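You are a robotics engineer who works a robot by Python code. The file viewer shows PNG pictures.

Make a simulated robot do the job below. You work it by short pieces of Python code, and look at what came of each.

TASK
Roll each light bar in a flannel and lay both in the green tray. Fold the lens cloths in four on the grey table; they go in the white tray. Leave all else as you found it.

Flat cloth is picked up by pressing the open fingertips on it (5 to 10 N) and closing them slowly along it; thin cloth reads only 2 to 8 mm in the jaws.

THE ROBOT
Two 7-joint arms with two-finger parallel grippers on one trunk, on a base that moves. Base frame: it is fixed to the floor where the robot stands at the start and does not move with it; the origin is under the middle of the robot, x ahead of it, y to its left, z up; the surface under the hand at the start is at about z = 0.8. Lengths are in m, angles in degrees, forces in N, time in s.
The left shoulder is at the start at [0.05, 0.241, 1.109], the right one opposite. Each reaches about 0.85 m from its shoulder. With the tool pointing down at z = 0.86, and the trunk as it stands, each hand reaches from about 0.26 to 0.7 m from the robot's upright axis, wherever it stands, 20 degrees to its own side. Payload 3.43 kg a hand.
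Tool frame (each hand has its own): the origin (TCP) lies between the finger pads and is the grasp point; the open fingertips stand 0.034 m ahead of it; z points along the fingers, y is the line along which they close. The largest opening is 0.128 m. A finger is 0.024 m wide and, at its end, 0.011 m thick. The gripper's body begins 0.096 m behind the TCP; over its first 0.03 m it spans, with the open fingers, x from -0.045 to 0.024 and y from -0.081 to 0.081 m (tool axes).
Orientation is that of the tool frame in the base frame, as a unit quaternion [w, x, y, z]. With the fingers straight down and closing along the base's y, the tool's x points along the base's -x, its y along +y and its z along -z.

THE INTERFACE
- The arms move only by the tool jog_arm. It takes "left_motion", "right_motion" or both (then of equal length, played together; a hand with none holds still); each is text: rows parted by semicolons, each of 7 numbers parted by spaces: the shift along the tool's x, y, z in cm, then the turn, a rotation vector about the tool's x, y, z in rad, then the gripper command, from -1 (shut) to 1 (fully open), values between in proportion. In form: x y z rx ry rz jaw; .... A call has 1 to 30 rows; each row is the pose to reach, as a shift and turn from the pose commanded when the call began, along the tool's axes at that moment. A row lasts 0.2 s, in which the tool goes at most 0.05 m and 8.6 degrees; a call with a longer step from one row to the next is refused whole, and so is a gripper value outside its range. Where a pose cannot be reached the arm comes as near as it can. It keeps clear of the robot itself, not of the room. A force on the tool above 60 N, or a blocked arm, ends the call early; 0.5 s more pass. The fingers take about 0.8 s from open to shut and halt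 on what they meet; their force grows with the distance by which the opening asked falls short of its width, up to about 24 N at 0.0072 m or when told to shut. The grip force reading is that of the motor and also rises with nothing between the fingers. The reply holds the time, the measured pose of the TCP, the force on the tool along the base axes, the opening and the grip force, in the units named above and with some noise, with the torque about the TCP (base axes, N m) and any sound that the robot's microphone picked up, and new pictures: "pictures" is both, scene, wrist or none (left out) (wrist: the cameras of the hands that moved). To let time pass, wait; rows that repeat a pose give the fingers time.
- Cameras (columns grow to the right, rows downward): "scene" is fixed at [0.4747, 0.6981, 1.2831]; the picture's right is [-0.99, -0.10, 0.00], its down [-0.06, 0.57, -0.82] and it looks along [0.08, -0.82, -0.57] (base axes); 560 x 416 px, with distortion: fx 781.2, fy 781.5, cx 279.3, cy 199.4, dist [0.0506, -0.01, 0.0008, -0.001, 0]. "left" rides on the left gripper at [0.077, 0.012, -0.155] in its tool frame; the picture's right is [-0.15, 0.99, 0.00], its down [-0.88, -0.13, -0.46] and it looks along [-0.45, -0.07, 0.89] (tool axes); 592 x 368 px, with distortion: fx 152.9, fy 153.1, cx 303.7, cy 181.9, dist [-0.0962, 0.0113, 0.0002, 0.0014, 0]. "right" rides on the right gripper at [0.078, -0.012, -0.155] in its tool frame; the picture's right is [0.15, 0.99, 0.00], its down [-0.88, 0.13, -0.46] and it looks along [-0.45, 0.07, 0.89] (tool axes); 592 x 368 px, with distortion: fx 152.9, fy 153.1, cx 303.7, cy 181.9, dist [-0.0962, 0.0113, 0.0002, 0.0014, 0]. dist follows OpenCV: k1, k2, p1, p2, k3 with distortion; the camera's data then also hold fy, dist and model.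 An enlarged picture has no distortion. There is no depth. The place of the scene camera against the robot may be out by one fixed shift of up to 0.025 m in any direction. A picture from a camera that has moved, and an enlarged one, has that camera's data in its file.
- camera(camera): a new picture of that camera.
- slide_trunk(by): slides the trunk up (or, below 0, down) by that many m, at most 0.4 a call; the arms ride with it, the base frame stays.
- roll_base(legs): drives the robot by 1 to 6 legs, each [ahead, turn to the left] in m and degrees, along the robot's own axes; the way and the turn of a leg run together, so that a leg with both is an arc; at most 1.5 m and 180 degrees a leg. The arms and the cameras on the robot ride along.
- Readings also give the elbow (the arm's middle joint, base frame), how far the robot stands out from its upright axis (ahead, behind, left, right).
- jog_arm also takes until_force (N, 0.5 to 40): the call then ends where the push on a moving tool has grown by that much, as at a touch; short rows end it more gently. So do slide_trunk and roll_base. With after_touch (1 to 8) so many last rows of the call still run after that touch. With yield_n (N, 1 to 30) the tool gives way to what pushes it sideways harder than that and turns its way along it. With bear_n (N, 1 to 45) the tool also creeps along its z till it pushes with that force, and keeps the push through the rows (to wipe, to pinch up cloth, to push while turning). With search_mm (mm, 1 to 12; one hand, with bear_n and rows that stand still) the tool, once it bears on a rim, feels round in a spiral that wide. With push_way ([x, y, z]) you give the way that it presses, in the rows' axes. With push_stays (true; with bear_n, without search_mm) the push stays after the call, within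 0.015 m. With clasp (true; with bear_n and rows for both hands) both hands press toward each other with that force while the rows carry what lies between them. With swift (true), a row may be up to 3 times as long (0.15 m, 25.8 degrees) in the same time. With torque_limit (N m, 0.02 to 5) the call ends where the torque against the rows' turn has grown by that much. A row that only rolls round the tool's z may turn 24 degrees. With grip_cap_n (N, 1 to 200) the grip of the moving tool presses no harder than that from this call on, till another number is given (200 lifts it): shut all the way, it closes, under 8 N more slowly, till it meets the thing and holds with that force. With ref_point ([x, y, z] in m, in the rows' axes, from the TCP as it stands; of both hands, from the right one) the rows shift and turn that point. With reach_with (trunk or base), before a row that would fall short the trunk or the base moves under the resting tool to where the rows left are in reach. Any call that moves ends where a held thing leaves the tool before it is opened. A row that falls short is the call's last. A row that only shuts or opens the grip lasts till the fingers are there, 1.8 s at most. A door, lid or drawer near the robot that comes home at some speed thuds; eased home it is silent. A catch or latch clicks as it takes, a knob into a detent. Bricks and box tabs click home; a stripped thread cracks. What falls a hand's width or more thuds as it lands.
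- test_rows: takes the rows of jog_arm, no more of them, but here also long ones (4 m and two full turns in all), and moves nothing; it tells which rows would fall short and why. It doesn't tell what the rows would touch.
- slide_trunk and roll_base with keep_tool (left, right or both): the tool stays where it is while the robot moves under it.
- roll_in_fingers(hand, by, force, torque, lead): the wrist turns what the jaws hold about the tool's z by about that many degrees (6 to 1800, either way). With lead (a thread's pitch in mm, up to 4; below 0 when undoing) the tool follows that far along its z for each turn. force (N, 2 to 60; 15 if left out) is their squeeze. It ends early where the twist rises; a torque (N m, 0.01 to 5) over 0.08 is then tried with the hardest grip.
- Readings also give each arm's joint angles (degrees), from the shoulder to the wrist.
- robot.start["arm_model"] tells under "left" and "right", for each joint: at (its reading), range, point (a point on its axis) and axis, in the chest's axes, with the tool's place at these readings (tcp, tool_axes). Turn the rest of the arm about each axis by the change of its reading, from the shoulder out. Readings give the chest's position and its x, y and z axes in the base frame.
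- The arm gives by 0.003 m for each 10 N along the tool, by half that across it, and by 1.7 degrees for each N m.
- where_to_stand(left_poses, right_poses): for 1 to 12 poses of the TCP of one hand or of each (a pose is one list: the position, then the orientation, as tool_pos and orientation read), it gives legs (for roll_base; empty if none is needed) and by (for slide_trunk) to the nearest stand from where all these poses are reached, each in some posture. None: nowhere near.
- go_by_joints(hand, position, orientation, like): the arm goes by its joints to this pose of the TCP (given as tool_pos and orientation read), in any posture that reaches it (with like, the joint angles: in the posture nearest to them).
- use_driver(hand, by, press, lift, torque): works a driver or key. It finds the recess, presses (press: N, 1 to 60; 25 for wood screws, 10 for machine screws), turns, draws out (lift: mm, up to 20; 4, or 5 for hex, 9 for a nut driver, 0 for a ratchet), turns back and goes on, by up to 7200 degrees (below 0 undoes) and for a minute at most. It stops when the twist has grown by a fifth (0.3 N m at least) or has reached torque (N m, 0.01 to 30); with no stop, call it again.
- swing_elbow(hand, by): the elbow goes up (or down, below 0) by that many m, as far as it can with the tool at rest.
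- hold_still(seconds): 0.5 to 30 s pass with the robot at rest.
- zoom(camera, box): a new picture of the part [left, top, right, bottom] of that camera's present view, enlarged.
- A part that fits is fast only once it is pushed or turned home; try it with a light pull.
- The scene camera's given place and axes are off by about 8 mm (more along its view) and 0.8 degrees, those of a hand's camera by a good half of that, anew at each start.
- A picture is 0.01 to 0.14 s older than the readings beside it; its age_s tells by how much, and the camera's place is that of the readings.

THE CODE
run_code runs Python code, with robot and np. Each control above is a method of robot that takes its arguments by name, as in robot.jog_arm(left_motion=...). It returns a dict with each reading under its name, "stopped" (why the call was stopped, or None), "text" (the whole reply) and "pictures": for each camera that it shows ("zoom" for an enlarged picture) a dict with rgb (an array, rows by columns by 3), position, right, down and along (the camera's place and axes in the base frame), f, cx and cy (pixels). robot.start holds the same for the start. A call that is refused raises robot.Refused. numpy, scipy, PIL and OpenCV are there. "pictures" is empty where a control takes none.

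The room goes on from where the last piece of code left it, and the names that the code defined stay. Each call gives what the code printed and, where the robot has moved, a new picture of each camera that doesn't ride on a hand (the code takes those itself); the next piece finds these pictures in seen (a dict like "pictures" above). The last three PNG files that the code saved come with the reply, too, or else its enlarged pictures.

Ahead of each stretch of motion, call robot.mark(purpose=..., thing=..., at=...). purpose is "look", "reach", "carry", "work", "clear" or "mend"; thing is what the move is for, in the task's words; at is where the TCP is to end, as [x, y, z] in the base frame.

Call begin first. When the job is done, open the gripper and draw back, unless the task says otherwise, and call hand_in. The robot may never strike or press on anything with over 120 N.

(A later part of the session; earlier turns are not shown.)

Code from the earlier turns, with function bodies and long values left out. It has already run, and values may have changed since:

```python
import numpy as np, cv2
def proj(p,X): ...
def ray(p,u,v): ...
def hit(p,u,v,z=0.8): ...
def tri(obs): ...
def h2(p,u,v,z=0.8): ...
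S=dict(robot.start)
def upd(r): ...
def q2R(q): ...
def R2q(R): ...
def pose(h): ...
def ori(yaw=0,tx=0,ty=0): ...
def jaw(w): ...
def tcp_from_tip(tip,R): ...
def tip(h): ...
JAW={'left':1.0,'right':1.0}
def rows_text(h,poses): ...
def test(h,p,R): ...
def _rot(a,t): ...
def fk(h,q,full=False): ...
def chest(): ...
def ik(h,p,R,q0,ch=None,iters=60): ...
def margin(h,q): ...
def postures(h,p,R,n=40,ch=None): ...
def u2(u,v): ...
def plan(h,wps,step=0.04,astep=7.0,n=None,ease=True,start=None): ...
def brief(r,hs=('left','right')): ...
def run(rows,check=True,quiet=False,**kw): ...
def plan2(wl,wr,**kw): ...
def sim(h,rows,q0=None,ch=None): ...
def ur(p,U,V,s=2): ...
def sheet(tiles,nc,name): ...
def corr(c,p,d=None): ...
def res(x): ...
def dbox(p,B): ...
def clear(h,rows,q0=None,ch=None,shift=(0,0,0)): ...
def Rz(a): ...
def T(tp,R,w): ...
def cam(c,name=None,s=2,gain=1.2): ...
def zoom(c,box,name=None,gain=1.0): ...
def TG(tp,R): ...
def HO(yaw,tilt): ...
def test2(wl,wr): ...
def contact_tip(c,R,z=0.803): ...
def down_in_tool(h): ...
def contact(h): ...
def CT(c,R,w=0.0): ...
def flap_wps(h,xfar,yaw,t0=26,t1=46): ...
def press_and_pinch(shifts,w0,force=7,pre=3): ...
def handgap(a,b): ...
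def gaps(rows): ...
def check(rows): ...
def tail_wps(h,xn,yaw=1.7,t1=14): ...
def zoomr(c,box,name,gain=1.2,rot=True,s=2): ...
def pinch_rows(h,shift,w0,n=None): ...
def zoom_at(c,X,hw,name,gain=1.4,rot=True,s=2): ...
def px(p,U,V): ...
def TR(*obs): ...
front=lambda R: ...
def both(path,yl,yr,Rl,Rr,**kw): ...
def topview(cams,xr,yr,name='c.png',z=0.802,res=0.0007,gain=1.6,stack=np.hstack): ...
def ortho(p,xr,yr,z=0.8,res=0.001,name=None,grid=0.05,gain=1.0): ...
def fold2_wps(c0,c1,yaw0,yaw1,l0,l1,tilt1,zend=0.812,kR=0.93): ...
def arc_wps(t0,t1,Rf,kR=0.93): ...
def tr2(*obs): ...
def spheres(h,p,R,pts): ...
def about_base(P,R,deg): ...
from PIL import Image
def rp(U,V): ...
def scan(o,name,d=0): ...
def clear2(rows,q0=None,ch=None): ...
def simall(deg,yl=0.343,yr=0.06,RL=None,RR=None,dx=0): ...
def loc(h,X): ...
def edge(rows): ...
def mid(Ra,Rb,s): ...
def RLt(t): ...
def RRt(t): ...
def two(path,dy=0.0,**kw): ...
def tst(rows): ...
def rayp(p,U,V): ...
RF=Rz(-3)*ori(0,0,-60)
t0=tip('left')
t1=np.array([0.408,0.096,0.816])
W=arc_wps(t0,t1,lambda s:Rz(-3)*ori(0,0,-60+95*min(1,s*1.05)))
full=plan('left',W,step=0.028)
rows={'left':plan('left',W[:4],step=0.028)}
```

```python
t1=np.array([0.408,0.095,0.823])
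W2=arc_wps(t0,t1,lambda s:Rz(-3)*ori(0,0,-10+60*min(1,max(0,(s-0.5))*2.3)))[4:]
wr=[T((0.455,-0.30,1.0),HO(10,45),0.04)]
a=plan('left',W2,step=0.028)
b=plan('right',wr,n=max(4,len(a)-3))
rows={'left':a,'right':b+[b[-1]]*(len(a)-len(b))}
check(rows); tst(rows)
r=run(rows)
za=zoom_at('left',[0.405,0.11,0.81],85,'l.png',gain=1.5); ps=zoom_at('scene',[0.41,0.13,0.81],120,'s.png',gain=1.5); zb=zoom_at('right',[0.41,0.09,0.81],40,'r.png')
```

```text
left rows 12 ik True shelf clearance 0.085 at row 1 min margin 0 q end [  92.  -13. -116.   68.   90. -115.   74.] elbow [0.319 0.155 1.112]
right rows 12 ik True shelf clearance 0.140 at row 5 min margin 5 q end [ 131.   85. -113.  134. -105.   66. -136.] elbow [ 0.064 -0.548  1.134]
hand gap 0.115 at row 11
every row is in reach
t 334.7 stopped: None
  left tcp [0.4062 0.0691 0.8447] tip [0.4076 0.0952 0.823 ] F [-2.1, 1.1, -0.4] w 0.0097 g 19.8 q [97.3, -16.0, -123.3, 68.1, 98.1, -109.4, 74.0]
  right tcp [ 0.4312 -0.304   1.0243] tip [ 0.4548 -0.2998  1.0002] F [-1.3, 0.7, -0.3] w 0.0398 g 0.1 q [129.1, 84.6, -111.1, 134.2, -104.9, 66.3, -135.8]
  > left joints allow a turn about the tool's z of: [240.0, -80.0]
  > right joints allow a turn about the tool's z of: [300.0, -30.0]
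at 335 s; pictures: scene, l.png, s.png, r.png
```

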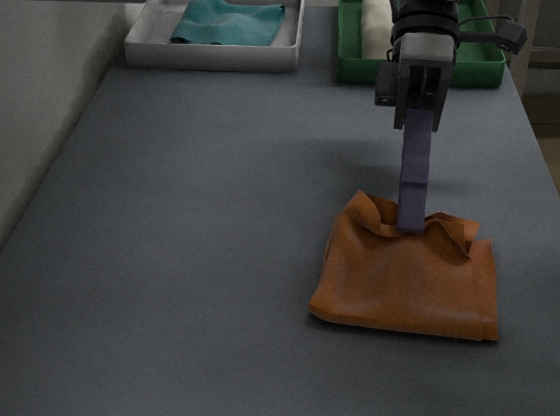

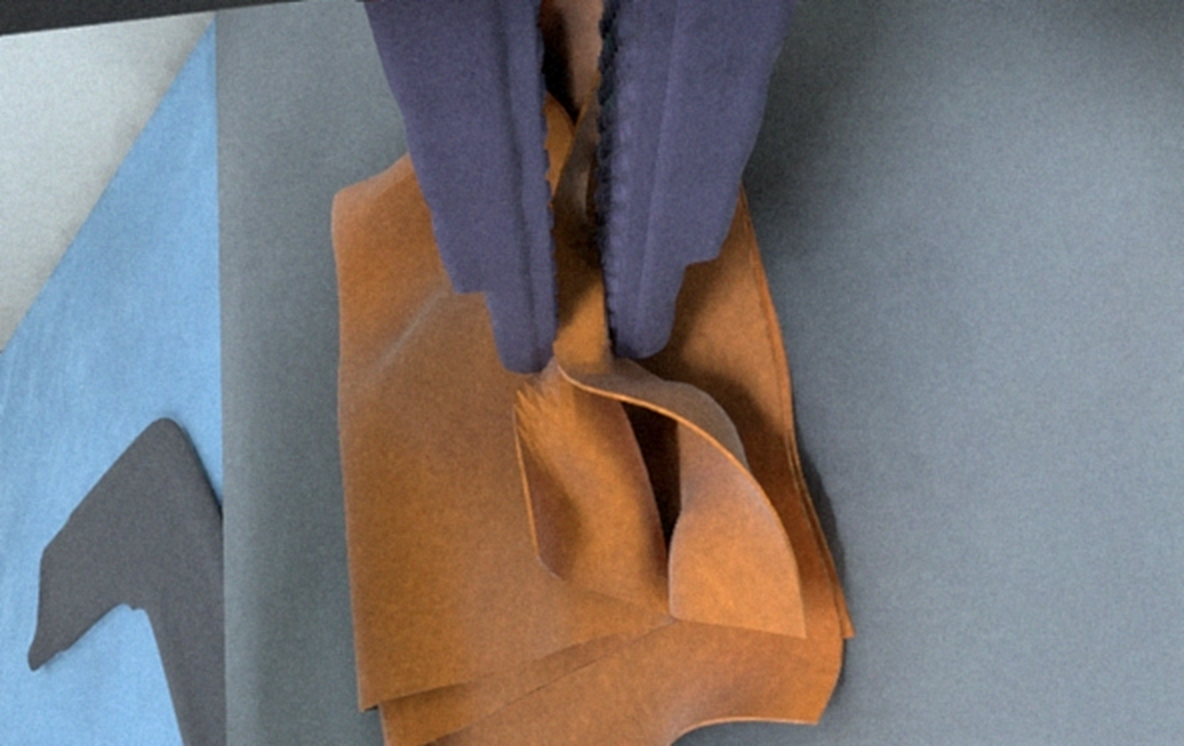

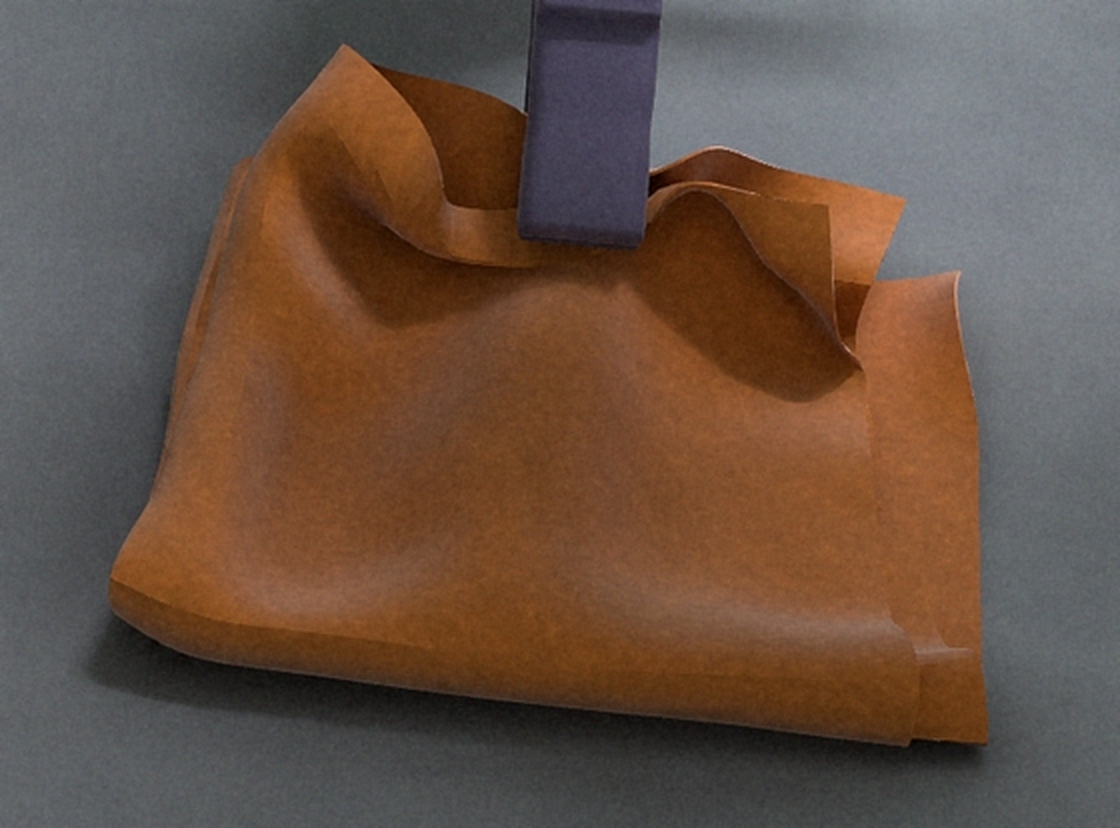

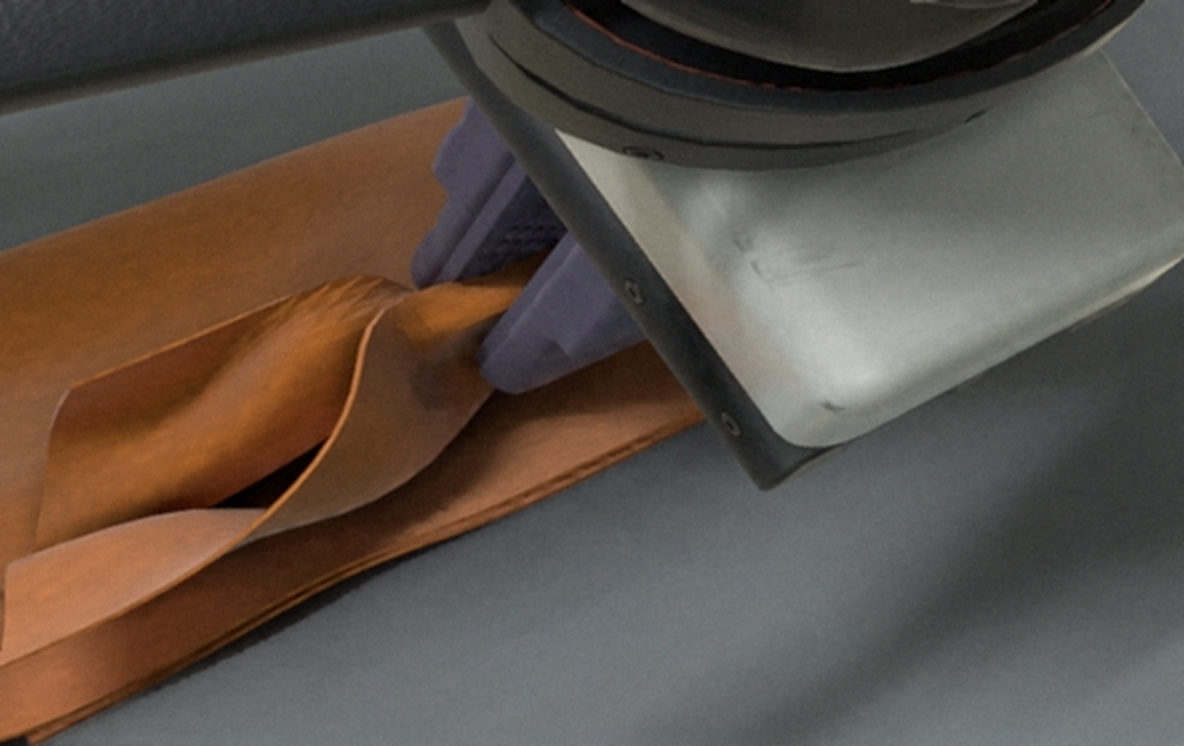

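```python
print(hit(ps,*px(ps,909,745),0.803),hit(ps,*px(ps,200,660),0.803),hit(za,*px(za,805,637),0.815),hit(za,*px(za,853,637),0.802),hit(za,*px(za,818,723),0.808))
Rl=pose('left')[1]; tl=tip('left')+np.array([-0.006,-0.002,0.0])
L=[TG(tl,Rl)]+[T(tl+np.array([0,0,0.002]),Rl,0.022)]*3
Rm=Rz(-3)*ori(0,0,35)
L+=plan('left',[T(tl+np.array([0,-0.03,0.012]),Rz(-3)*ori(0,0,46),0.026),T(tl+np.array([0,-0.05,0.06]),Rm,0.03)],start=L[-1],step=0.025)
rows={'left':L}; check(rows)
robot.mark(purpose='clear',thing='orange lens cloth',at=[float(x) for x in L[-1][0]])
r=run(rows)
za=zoom_at('left',[0.405,0.11,0.81],75,'l.png',gain=1.5); ps=zoom_at('scene',[0.41,0.13,0.81],120,'s.png',gain=1.5); zb=zoom_at('right',[0.41,0.09,0.81],40,'r.png')
```

```text
[0.3503 0.2076 0.803 ] [0.4777 0.1986 0.803 ] [0.3383 0.067  0.815 ] [0.3375 0.0674 0.802 ] [0.3263 0.0745 0.808 ]
left rows 9 ik True shelf clearance 0.110 at row 8 min margin 5 q end [ 106.  -11. -111.   73.  103. -107.   74.] elbow [0.313 0.167 1.184]
hand gap 0.083 at row 8
t 337.1 stopped: None
  left tcp [0.4006 0.0239 0.9107] tip [0.4015 0.0434 0.8829] F [-1.5, -0.3, 0.0] w 0.0307 g 0.0 q [105.9, -10.5, -110.6, 73.3, 103.4, -106.8, 74.6]
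  > left joints allow a turn about the tool's z of: [240.0, -100.0]
at 337 s; pictures: scene, l.png, s.png, r.png
```

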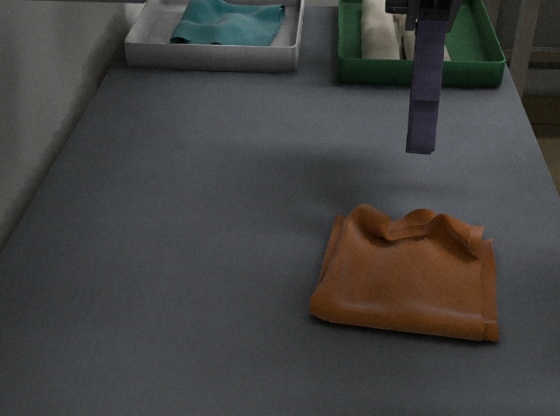

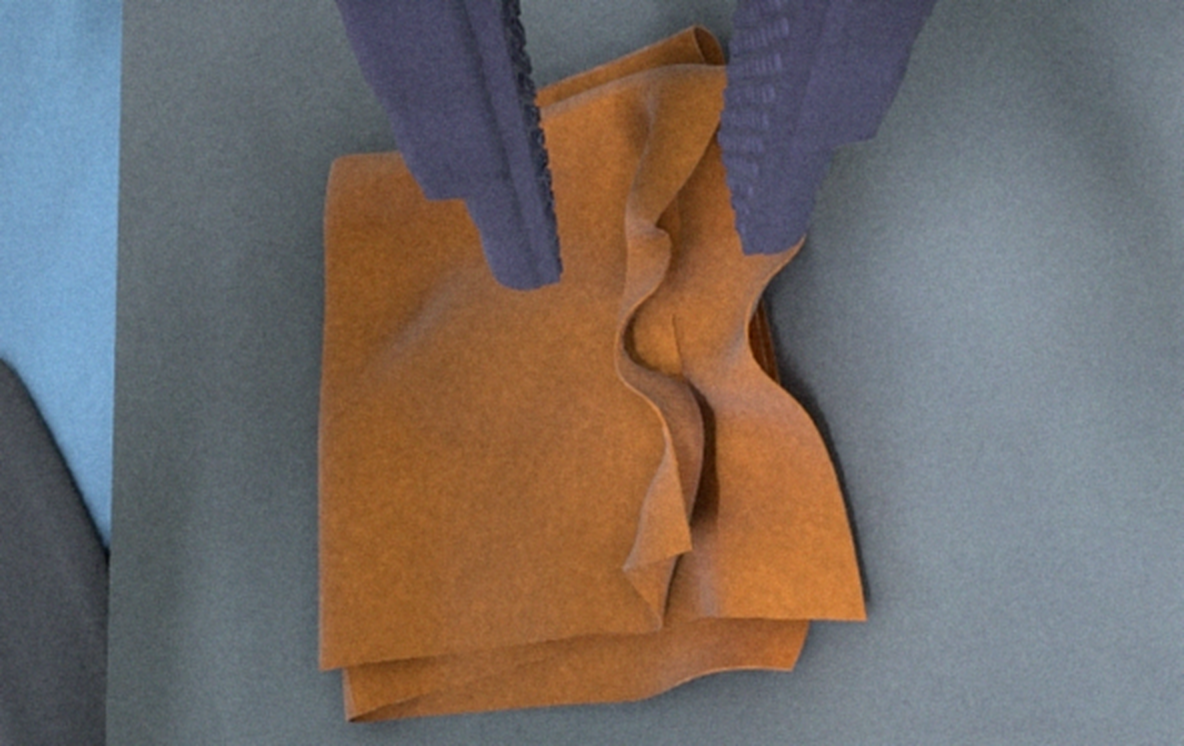

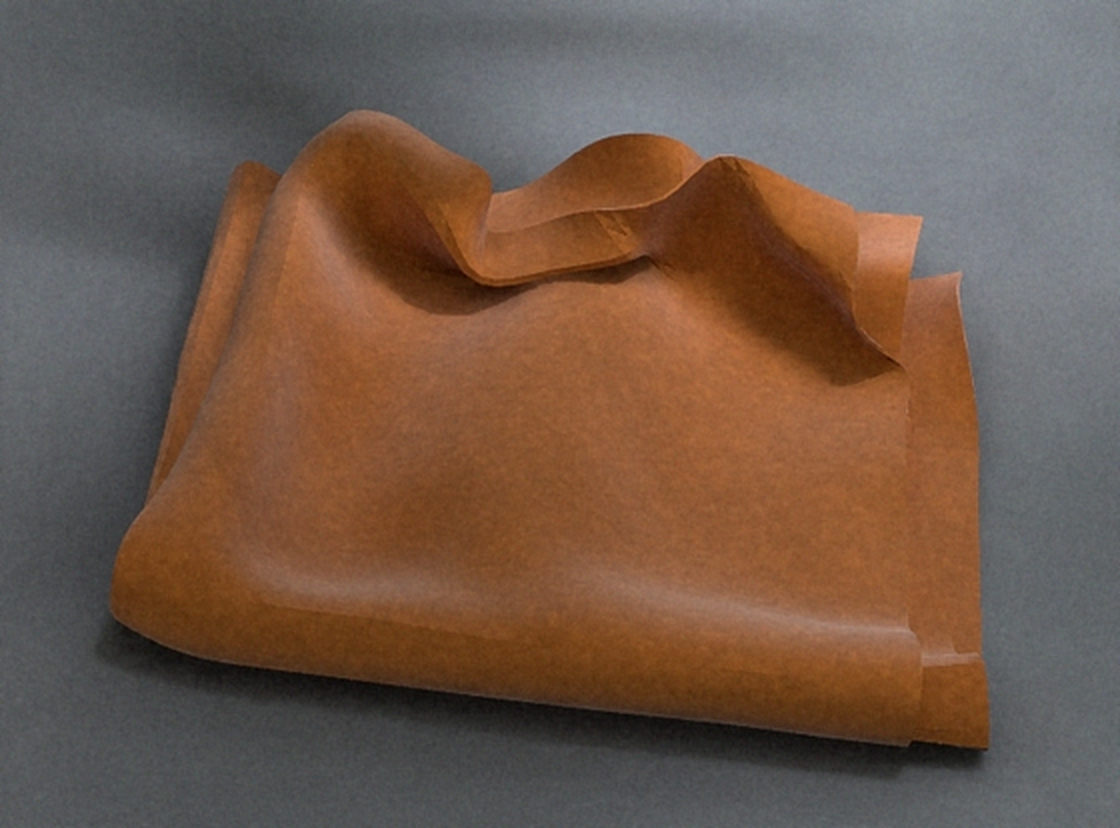

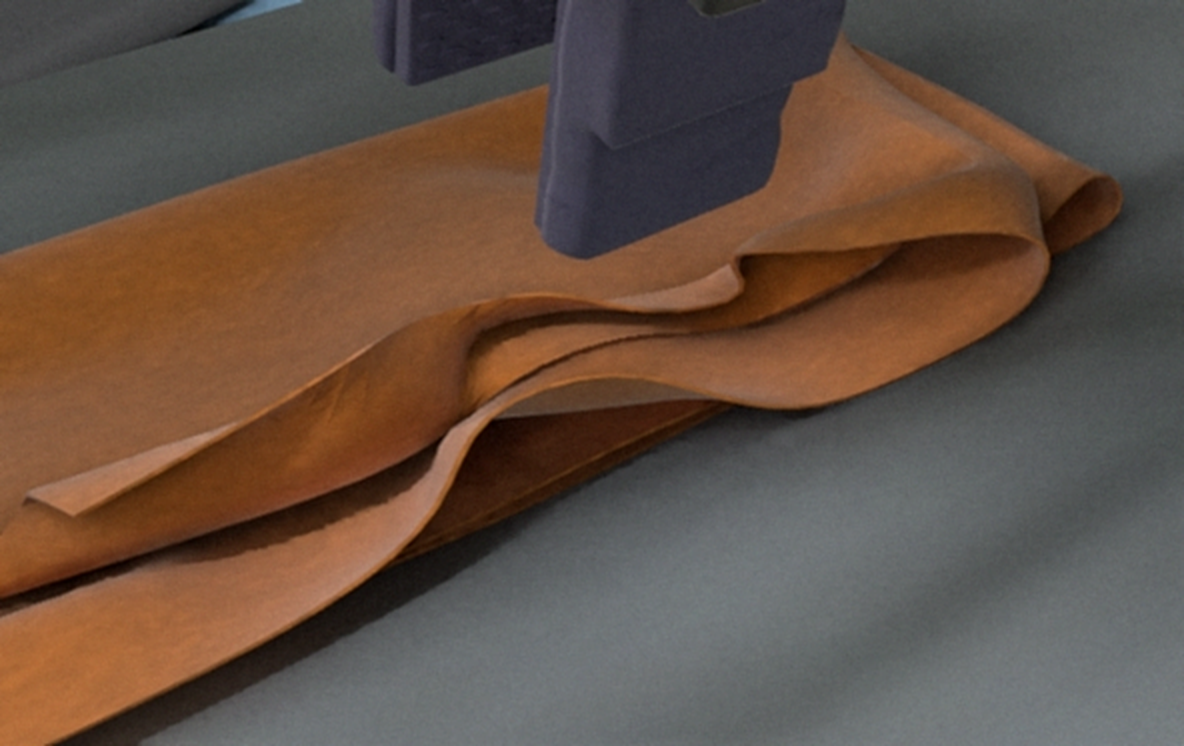

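```python
print('corner',TR((za,692,549),(zb,73,515)),TR((za,692,549),(ps,858,210)))
print('kink',TR((za,622,570),(zb,25,500)))
print('far kink',TR((za,665,232),(zb,738,258)),TR((za,665,232),(ps,492,193)))
print('3rd corner',TR((za,866,620),(ps,922,217)))
print('side',TR((za,662,630),(ps,905,368)))
print('mid',hit(za,*px(za,617,350),0.815),hit(ps,*px(ps,648,255),0.815))
print('crease',TR((za,320,669),(ps,920,660)),TR((za,348,722),(ps,988,748)))
```

```text
corner (array([0.3511, 0.0806, 0.8287]), np.float64(1.5)) (array([0.351 , 0.0804, 0.829 ]), np.float64(0.8))
kink (array([0.3522, 0.1046, 0.8209]), np.float64(0.3))
far kink (array([0.4223, 0.0731, 0.8259]), np.float64(3.1)) (array([0.4234, 0.0745, 0.8232]), np.float64(1.9))
3rd corner (array([0.3319, 0.0545, 0.8096]), np.float64(0.8))
side (array([0.3401, 0.1051, 0.8082]), np.float64(2.1))
mid [0.4023 0.0996 0.815 ] [0.3916 0.0813 0.815 ]
crease (array([0.35  , 0.2045, 0.8207]), np.float64(1.7)) (array([0.337 , 0.2107, 0.8066]), np.float64(1.2))
at 337 s; pictures: none, as the robot has not moved
```

```python
RB=Rz(-3)*ori(65,0,8)
wp=[T((0.388,0.11,0.872),mid(pose('left')[1],RB,0.6),0.04),T((0.385,0.14,0.832),RB,0.04),T((0.384,0.122,0.814),RB,0.04),T((0.382,0.085,0.8125),RB,0.04),T((0.38,0.045,0.812),RB,0.04),T((0.38,0.03,0.845),RB,0.04),T((0.378,0.05,0.90),RB,0.04)]
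rows={'left':plan('left',wp,step=0.022,astep=7.8)}
check(rows); tst(rows)
robot.mark(purpose='mend',thing='curled edge of the orange lens cloth',at=[float(x) for x in wp[4][0]])
r=run(rows)
za=zoom_at('left',[0.405,0.11,0.81],75,'l.png',gain=1.5); ps=zoom_at('scene',[0.41,0.13,0.81],120,'s.png',gain=1.5); zb=zoom_at('right',[0.40,0.09,0.81],45,'r.png')
```

```text
left rows 22 ik True shelf clearance 0.096 at row 21 min margin 9 q end [ 112.   14. -104.   99.  108.  -87.  142.] elbow [0.305 0.3   1.218]
hand gap 0.091 at row 0
every row is in reach
t 341.9 stopped: None
  left tcp [0.3782 0.0455 0.934 ] tip [0.3785 0.0501 0.9003] F [0.5, -0.7, -0.2] w 0.0407 g 0.0 q [112.3, 14.5, -104.5, 99.1, 108.4, -86.3, 141.6]
  > left joints allow a turn about the tool's z of: [310.0, -60.0]
at 342 s; pictures: scene, l.png, s.png, r.png
```

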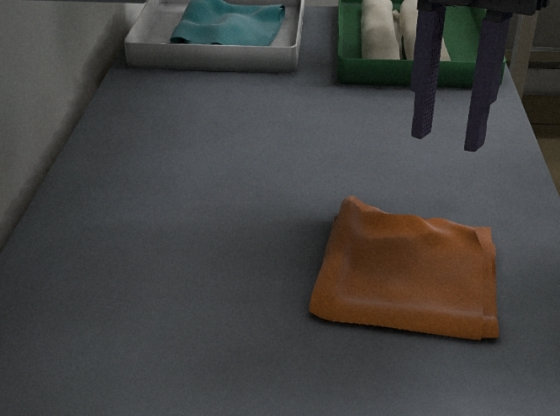

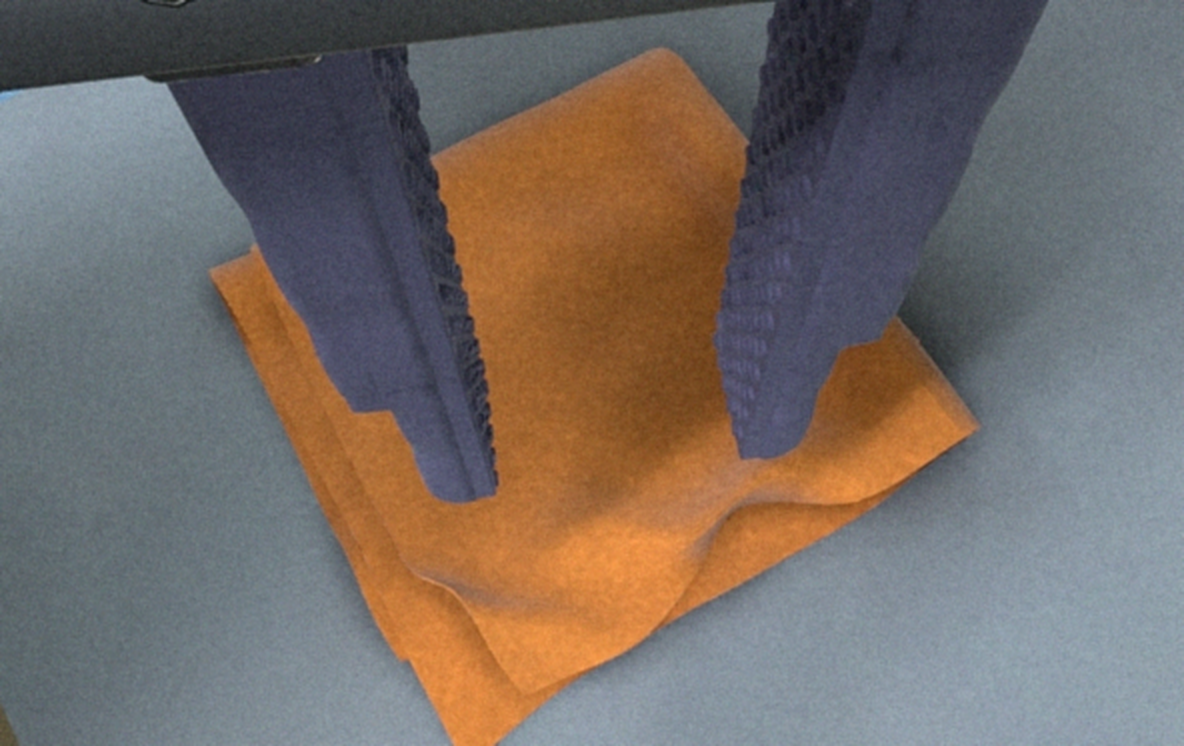

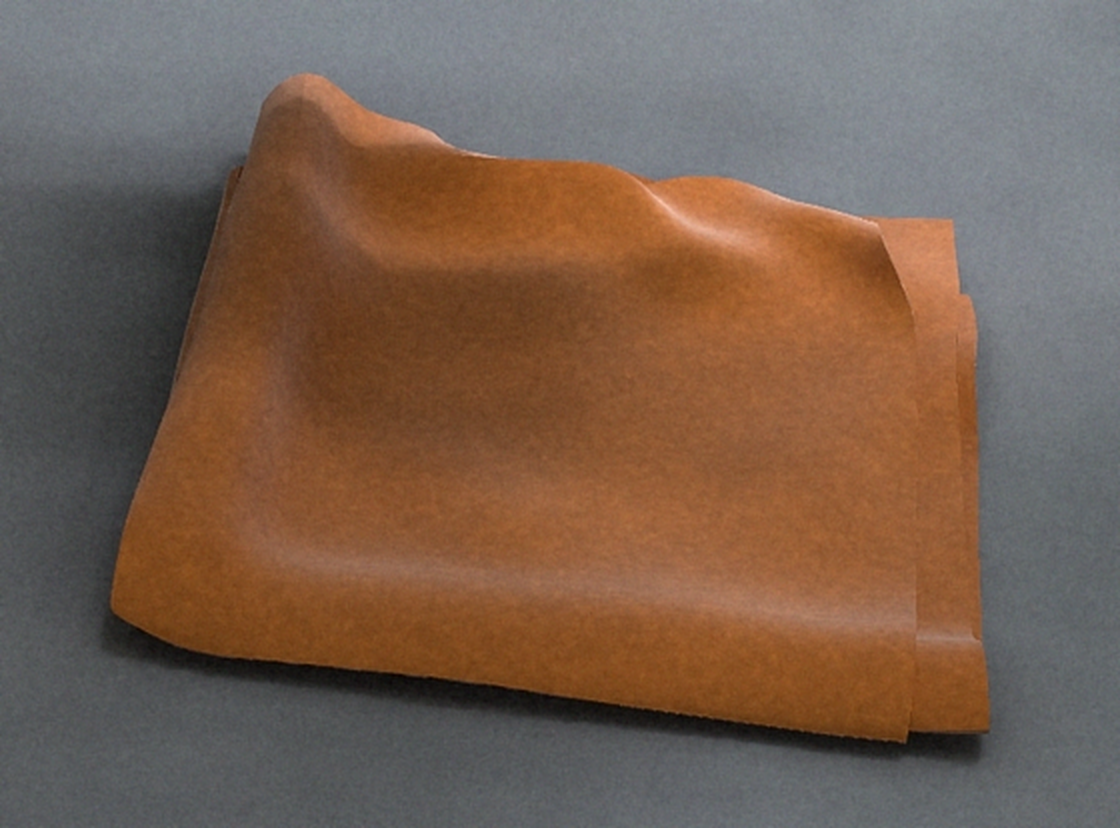

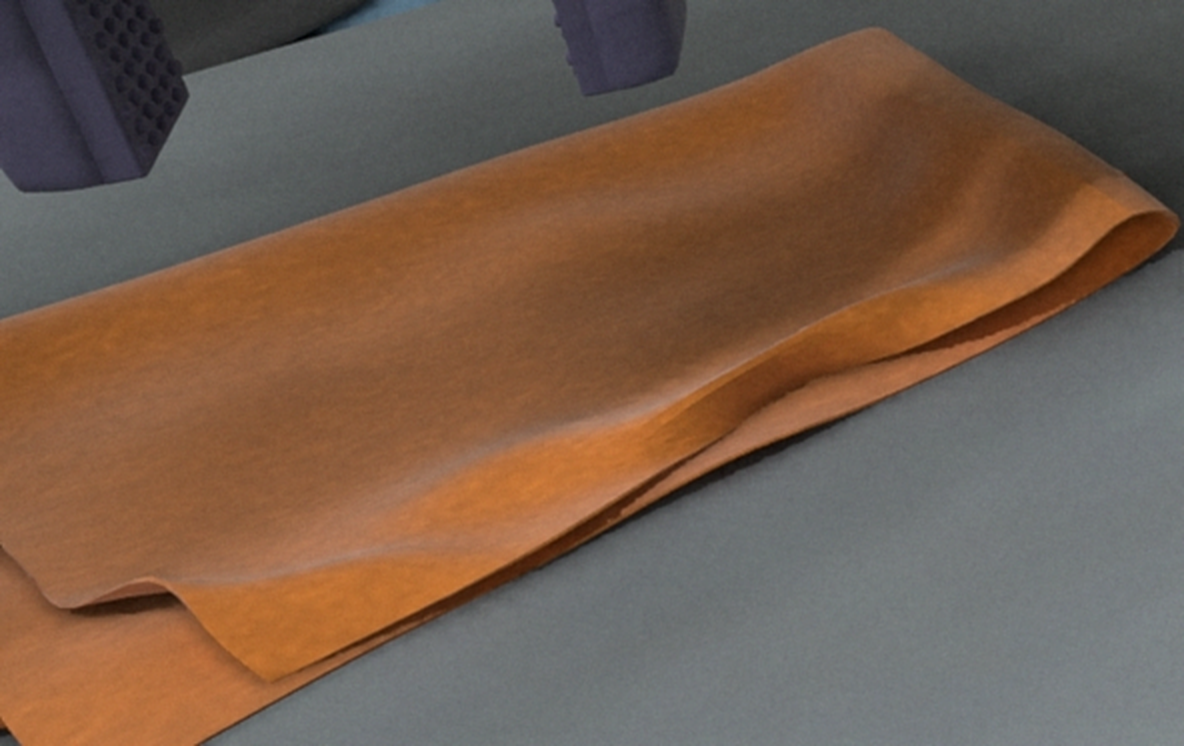

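```python
RT=Rz(-3)*ori(0,50,-2.5)
RP=HO(42,42)
wl=[T((0.385,0.17,1.03),mid(pose('left')[1],RP,0.5),0.034),T((0.40,0.37,1.16),RP,0.034)]
Ph,Rh=about_base((0.418,0.186,0.865),RT,-20)
wr=[T(Ph+np.array([0.0,-0.13,0.06]),mid(pose('right')[1],Rh,0.6),0.04),T(Ph,Rh,0.04)]
a=plan('left',wl,step=0.04); b=plan('right',wr,step=0.04)
n=max(len(a),len(b)+3)
rows={'left':plan('left',wl,n=n),'right':[(*pose('right'),JAW['right'])]*3+plan('right',wr,n=n-3)}
check(rows); clear2(rows['left']); tst(rows)
ch=(chest()[0],Rz(20).as_matrix()@chest()[1])
o=sim('left',rows['left']); P,R=about_base(*rows['left'][-1][:2],20); clear2([(P,R,0)],q0=o[-1][0],ch=ch); print(P)
```

```text
left rows 15 ik True shelf clearance 0.094 at row 0 min margin 2 q end [ 145.   58. -101.  117.   89. -113.   89.] elbow [0.126 0.494 1.256]
right rows 15 ik True shelf clearance 0.140 at row 0 min margin 4 q end [ 100.  -11. -110.   97. -119.  102.  -49.] elbow [ 0.32  -0.163  1.154]
hand gap 0.163 at row 10
left shelf-2 clearance 0.185 at row 14
every row is in reach
left shelf-2 clearance 0.167 at row 0
[0.237  0.4742 1.1853]
at 342 s; pictures: scene
```

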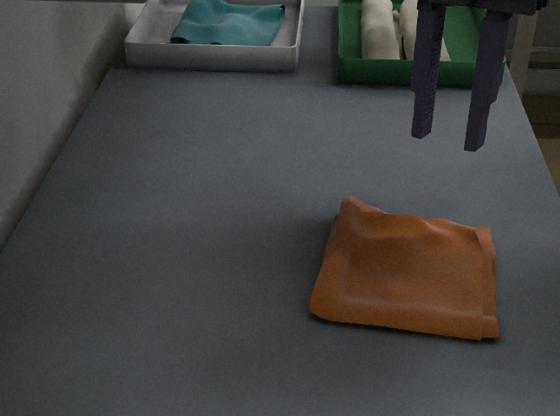

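```python
robot.mark(purpose='reach',thing='folded orange lens cloth',at=[float(x) for x in tcp_from_tip((0.418,0.186,0.812),RT)])
r=run(rows,quiet=True)
r=upd(robot.roll_base(legs=[[0,20]])); brief(r); print(S['chest position'])
pl=cam('left','l.png'); Image.open('l.png').rotate(180).save('l.png')
zl=zoom_at('left',[0.0,0.78,1.10],75,'z.png',gain=1.2)
zb=zoom_at('right',[0.41,0.18,0.81],60,'r.png')
```

```text
t 347.1 stopped: None
  left tcp [0.2364 0.4732 1.1848] tip [0.247  0.4933 1.1595] F [-2.7, -0.9, -1.2] w 0.0347 g 0.0 q [153.9, 56.4, -111.6, 117.4, 91.5, -108.6, 89.1]
  right tcp [0.3931 0.1881 0.8869] tip [0.4192 0.1856 0.8652] F [-0.3, 0.6, -0.1] w 0.0398 g 0.0 q [100.2, -11.1, -110.6, 96.9, -119.0, 101.6, -49.2]
[-0.0286, 0.0001, 1.108]
at 347 s; pictures: scene, l.png, z.png, r.png
```

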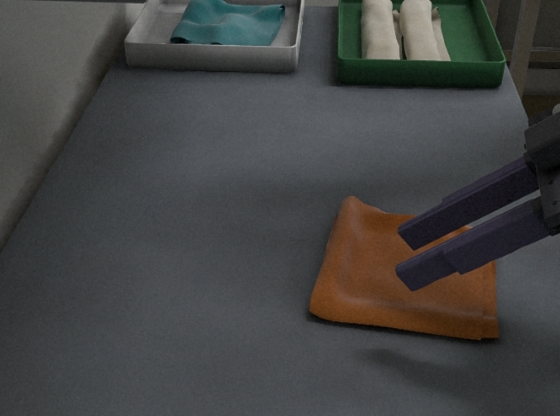

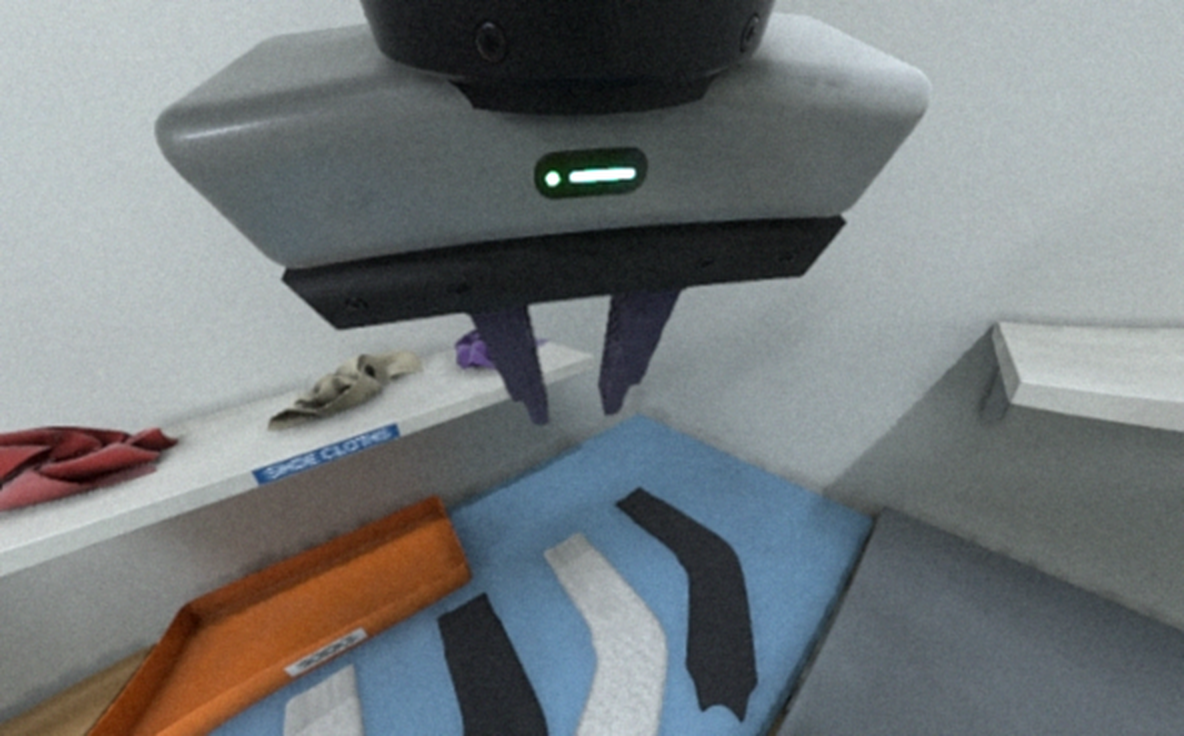

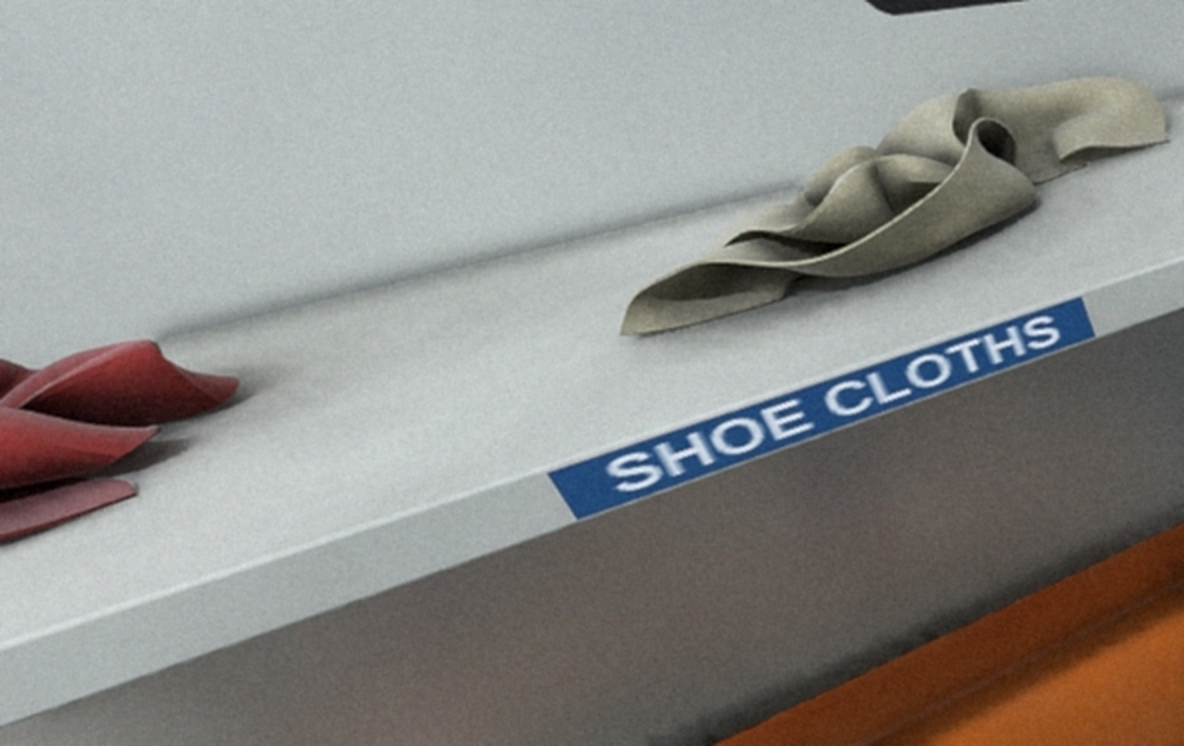

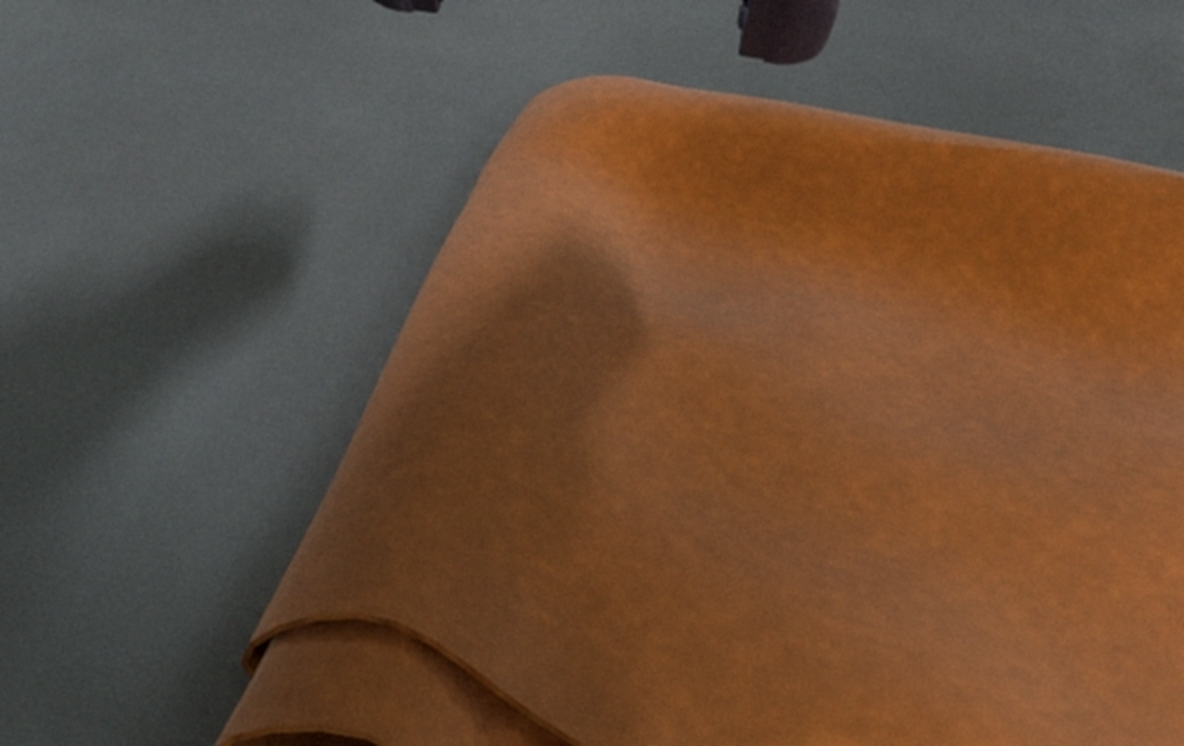

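```python
pts=np.array([hit(zb,*px(zb,U,V),0.809) for U,V in [(245,655),(380,375),(490,165)]]); print(pts)
yc=np.interp(0.412,pts[:,0],pts[:,1]); print(yc)
tp=contact_tip((0.412,yc-0.0145),RT,0.8045)
r=run({'right':plan('right',[T(tp+np.array([0,0.002,0.025]),RT,0.04),T(tp,RT,0.04)],step=0.025)})
print(contact('right'))
zb=zoom_at('right',[0.41,0.19,0.81],60,'r.png')
```

```text
[[0.3473 0.211  0.809 ]
 [0.3961 0.2074 0.809 ]
 [0.4614 0.2011 0.809 ]]
0.2058518860267361
t 348.2 stopped: None
  right tcp [0.3939 0.1944 0.8352] tip [0.42   0.1919 0.8135] F [-1.3, -0.4, 1.3] w 0.0398 g 0.1 q [94.7, -14.2, -116.3, 92.2, -122.7, 98.2, -46.8]
  > right joints allow a turn about the tool's z of: [230.0, -60.0]
[0.4123 0.1919 0.8043]
at 348 s; pictures: scene, r.png
```

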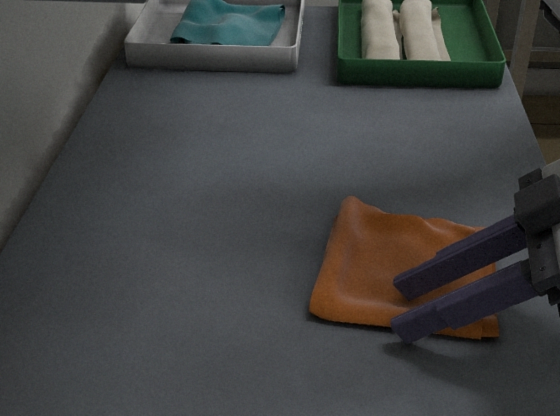

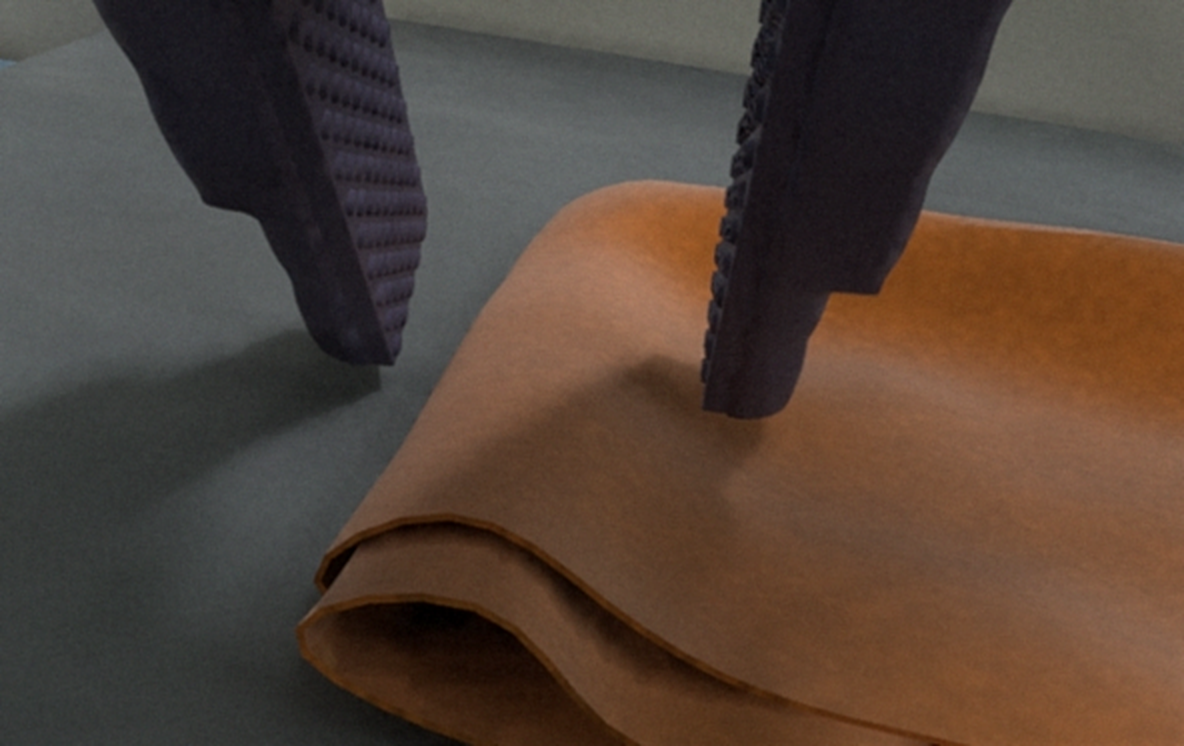

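```python
r=press_and_pinch({'right':[-0.001,-0.017,0]},0.04,force=5,pre=2)
zb=zoom_at('right',[0.41,0.18,0.81],70,'r.png')
w=S['right_opening'] if 'right_opening' in S else None
print([k for k in S if k.startswith('right')])
```

```text
t 350.5 stopped: None
  right tcp [0.3927 0.1778 0.8331] tip [0.4188 0.1756 0.8114] F [-0.8, 3.7, 4.9] w 0.0052 g 5.1 q [95.1, -11.8, -117.0, 96.7, -123.3, 98.5, -44.5]
  > right joints allow a turn about the tool's z of: [230.0, -70.0]
['right_tool_pos', 'right_orientation', 'right_force', 'right_wrist_torque', 'right_width', 'right_grasp_force', 'right_joint angles', 'right_elbow', "right joints allow a turn about the tool's z of", 'right_mean force']
at 351 s; pictures: scene, r.png
```

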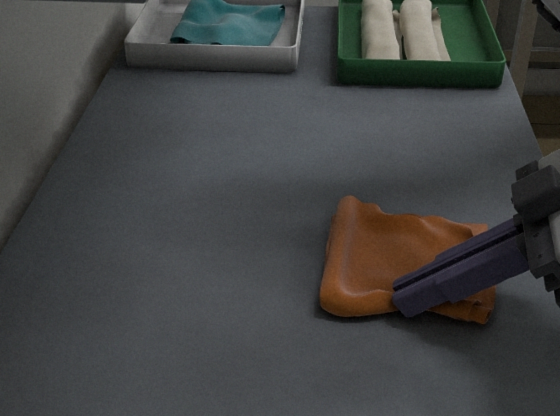

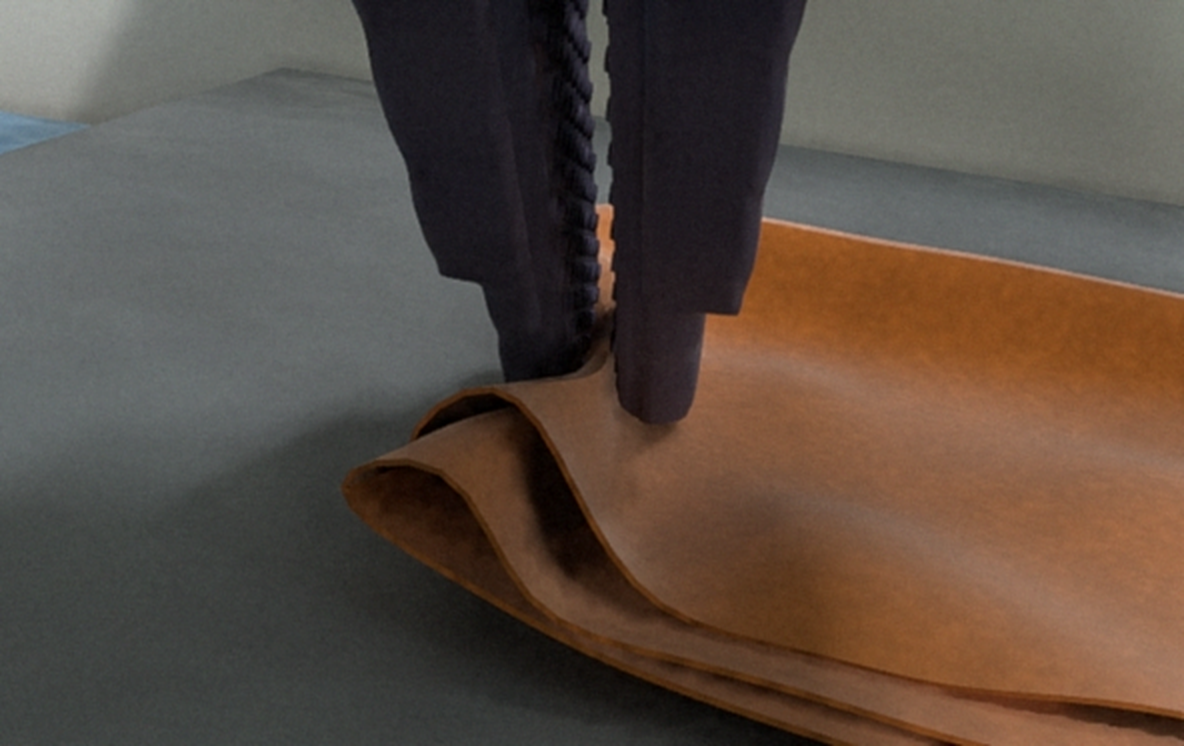

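```python
R50=HO(0,50)
wp=[TG((0.419,0.162,0.85),RT),TG((0.422,0.127,0.905),RT),TG((0.43,0.065,0.958),R50),TG((0.445,0.005,0.98),R50)]
robot.mark(purpose='carry',thing='folded orange lens cloth',at=[float(x) for x in wp[-1][0]])
r=run({'right':plan('right',wp,step=0.028)})
p=zoom_at('scene',[0.44,0.02,0.89],130,'s.png'); pr=zoom_at('right',[0.44,0.0,0.89],90,'r.png')
```

```text
t 353.3 stopped: None
  right tcp [0.4198 0.0045 1.0002] tip [0.4457 0.0046 0.9781] F [-0.1, 2.3, -0.9] w 0.0048 g 4.3 q [124.7, 27.1, -109.4, 137.5, -110.6, 96.1, -52.6]
  > right joints allow a turn about the tool's z of: [230.0, -120.0]
at 354 s; pictures: scene, s.png, r.png
```

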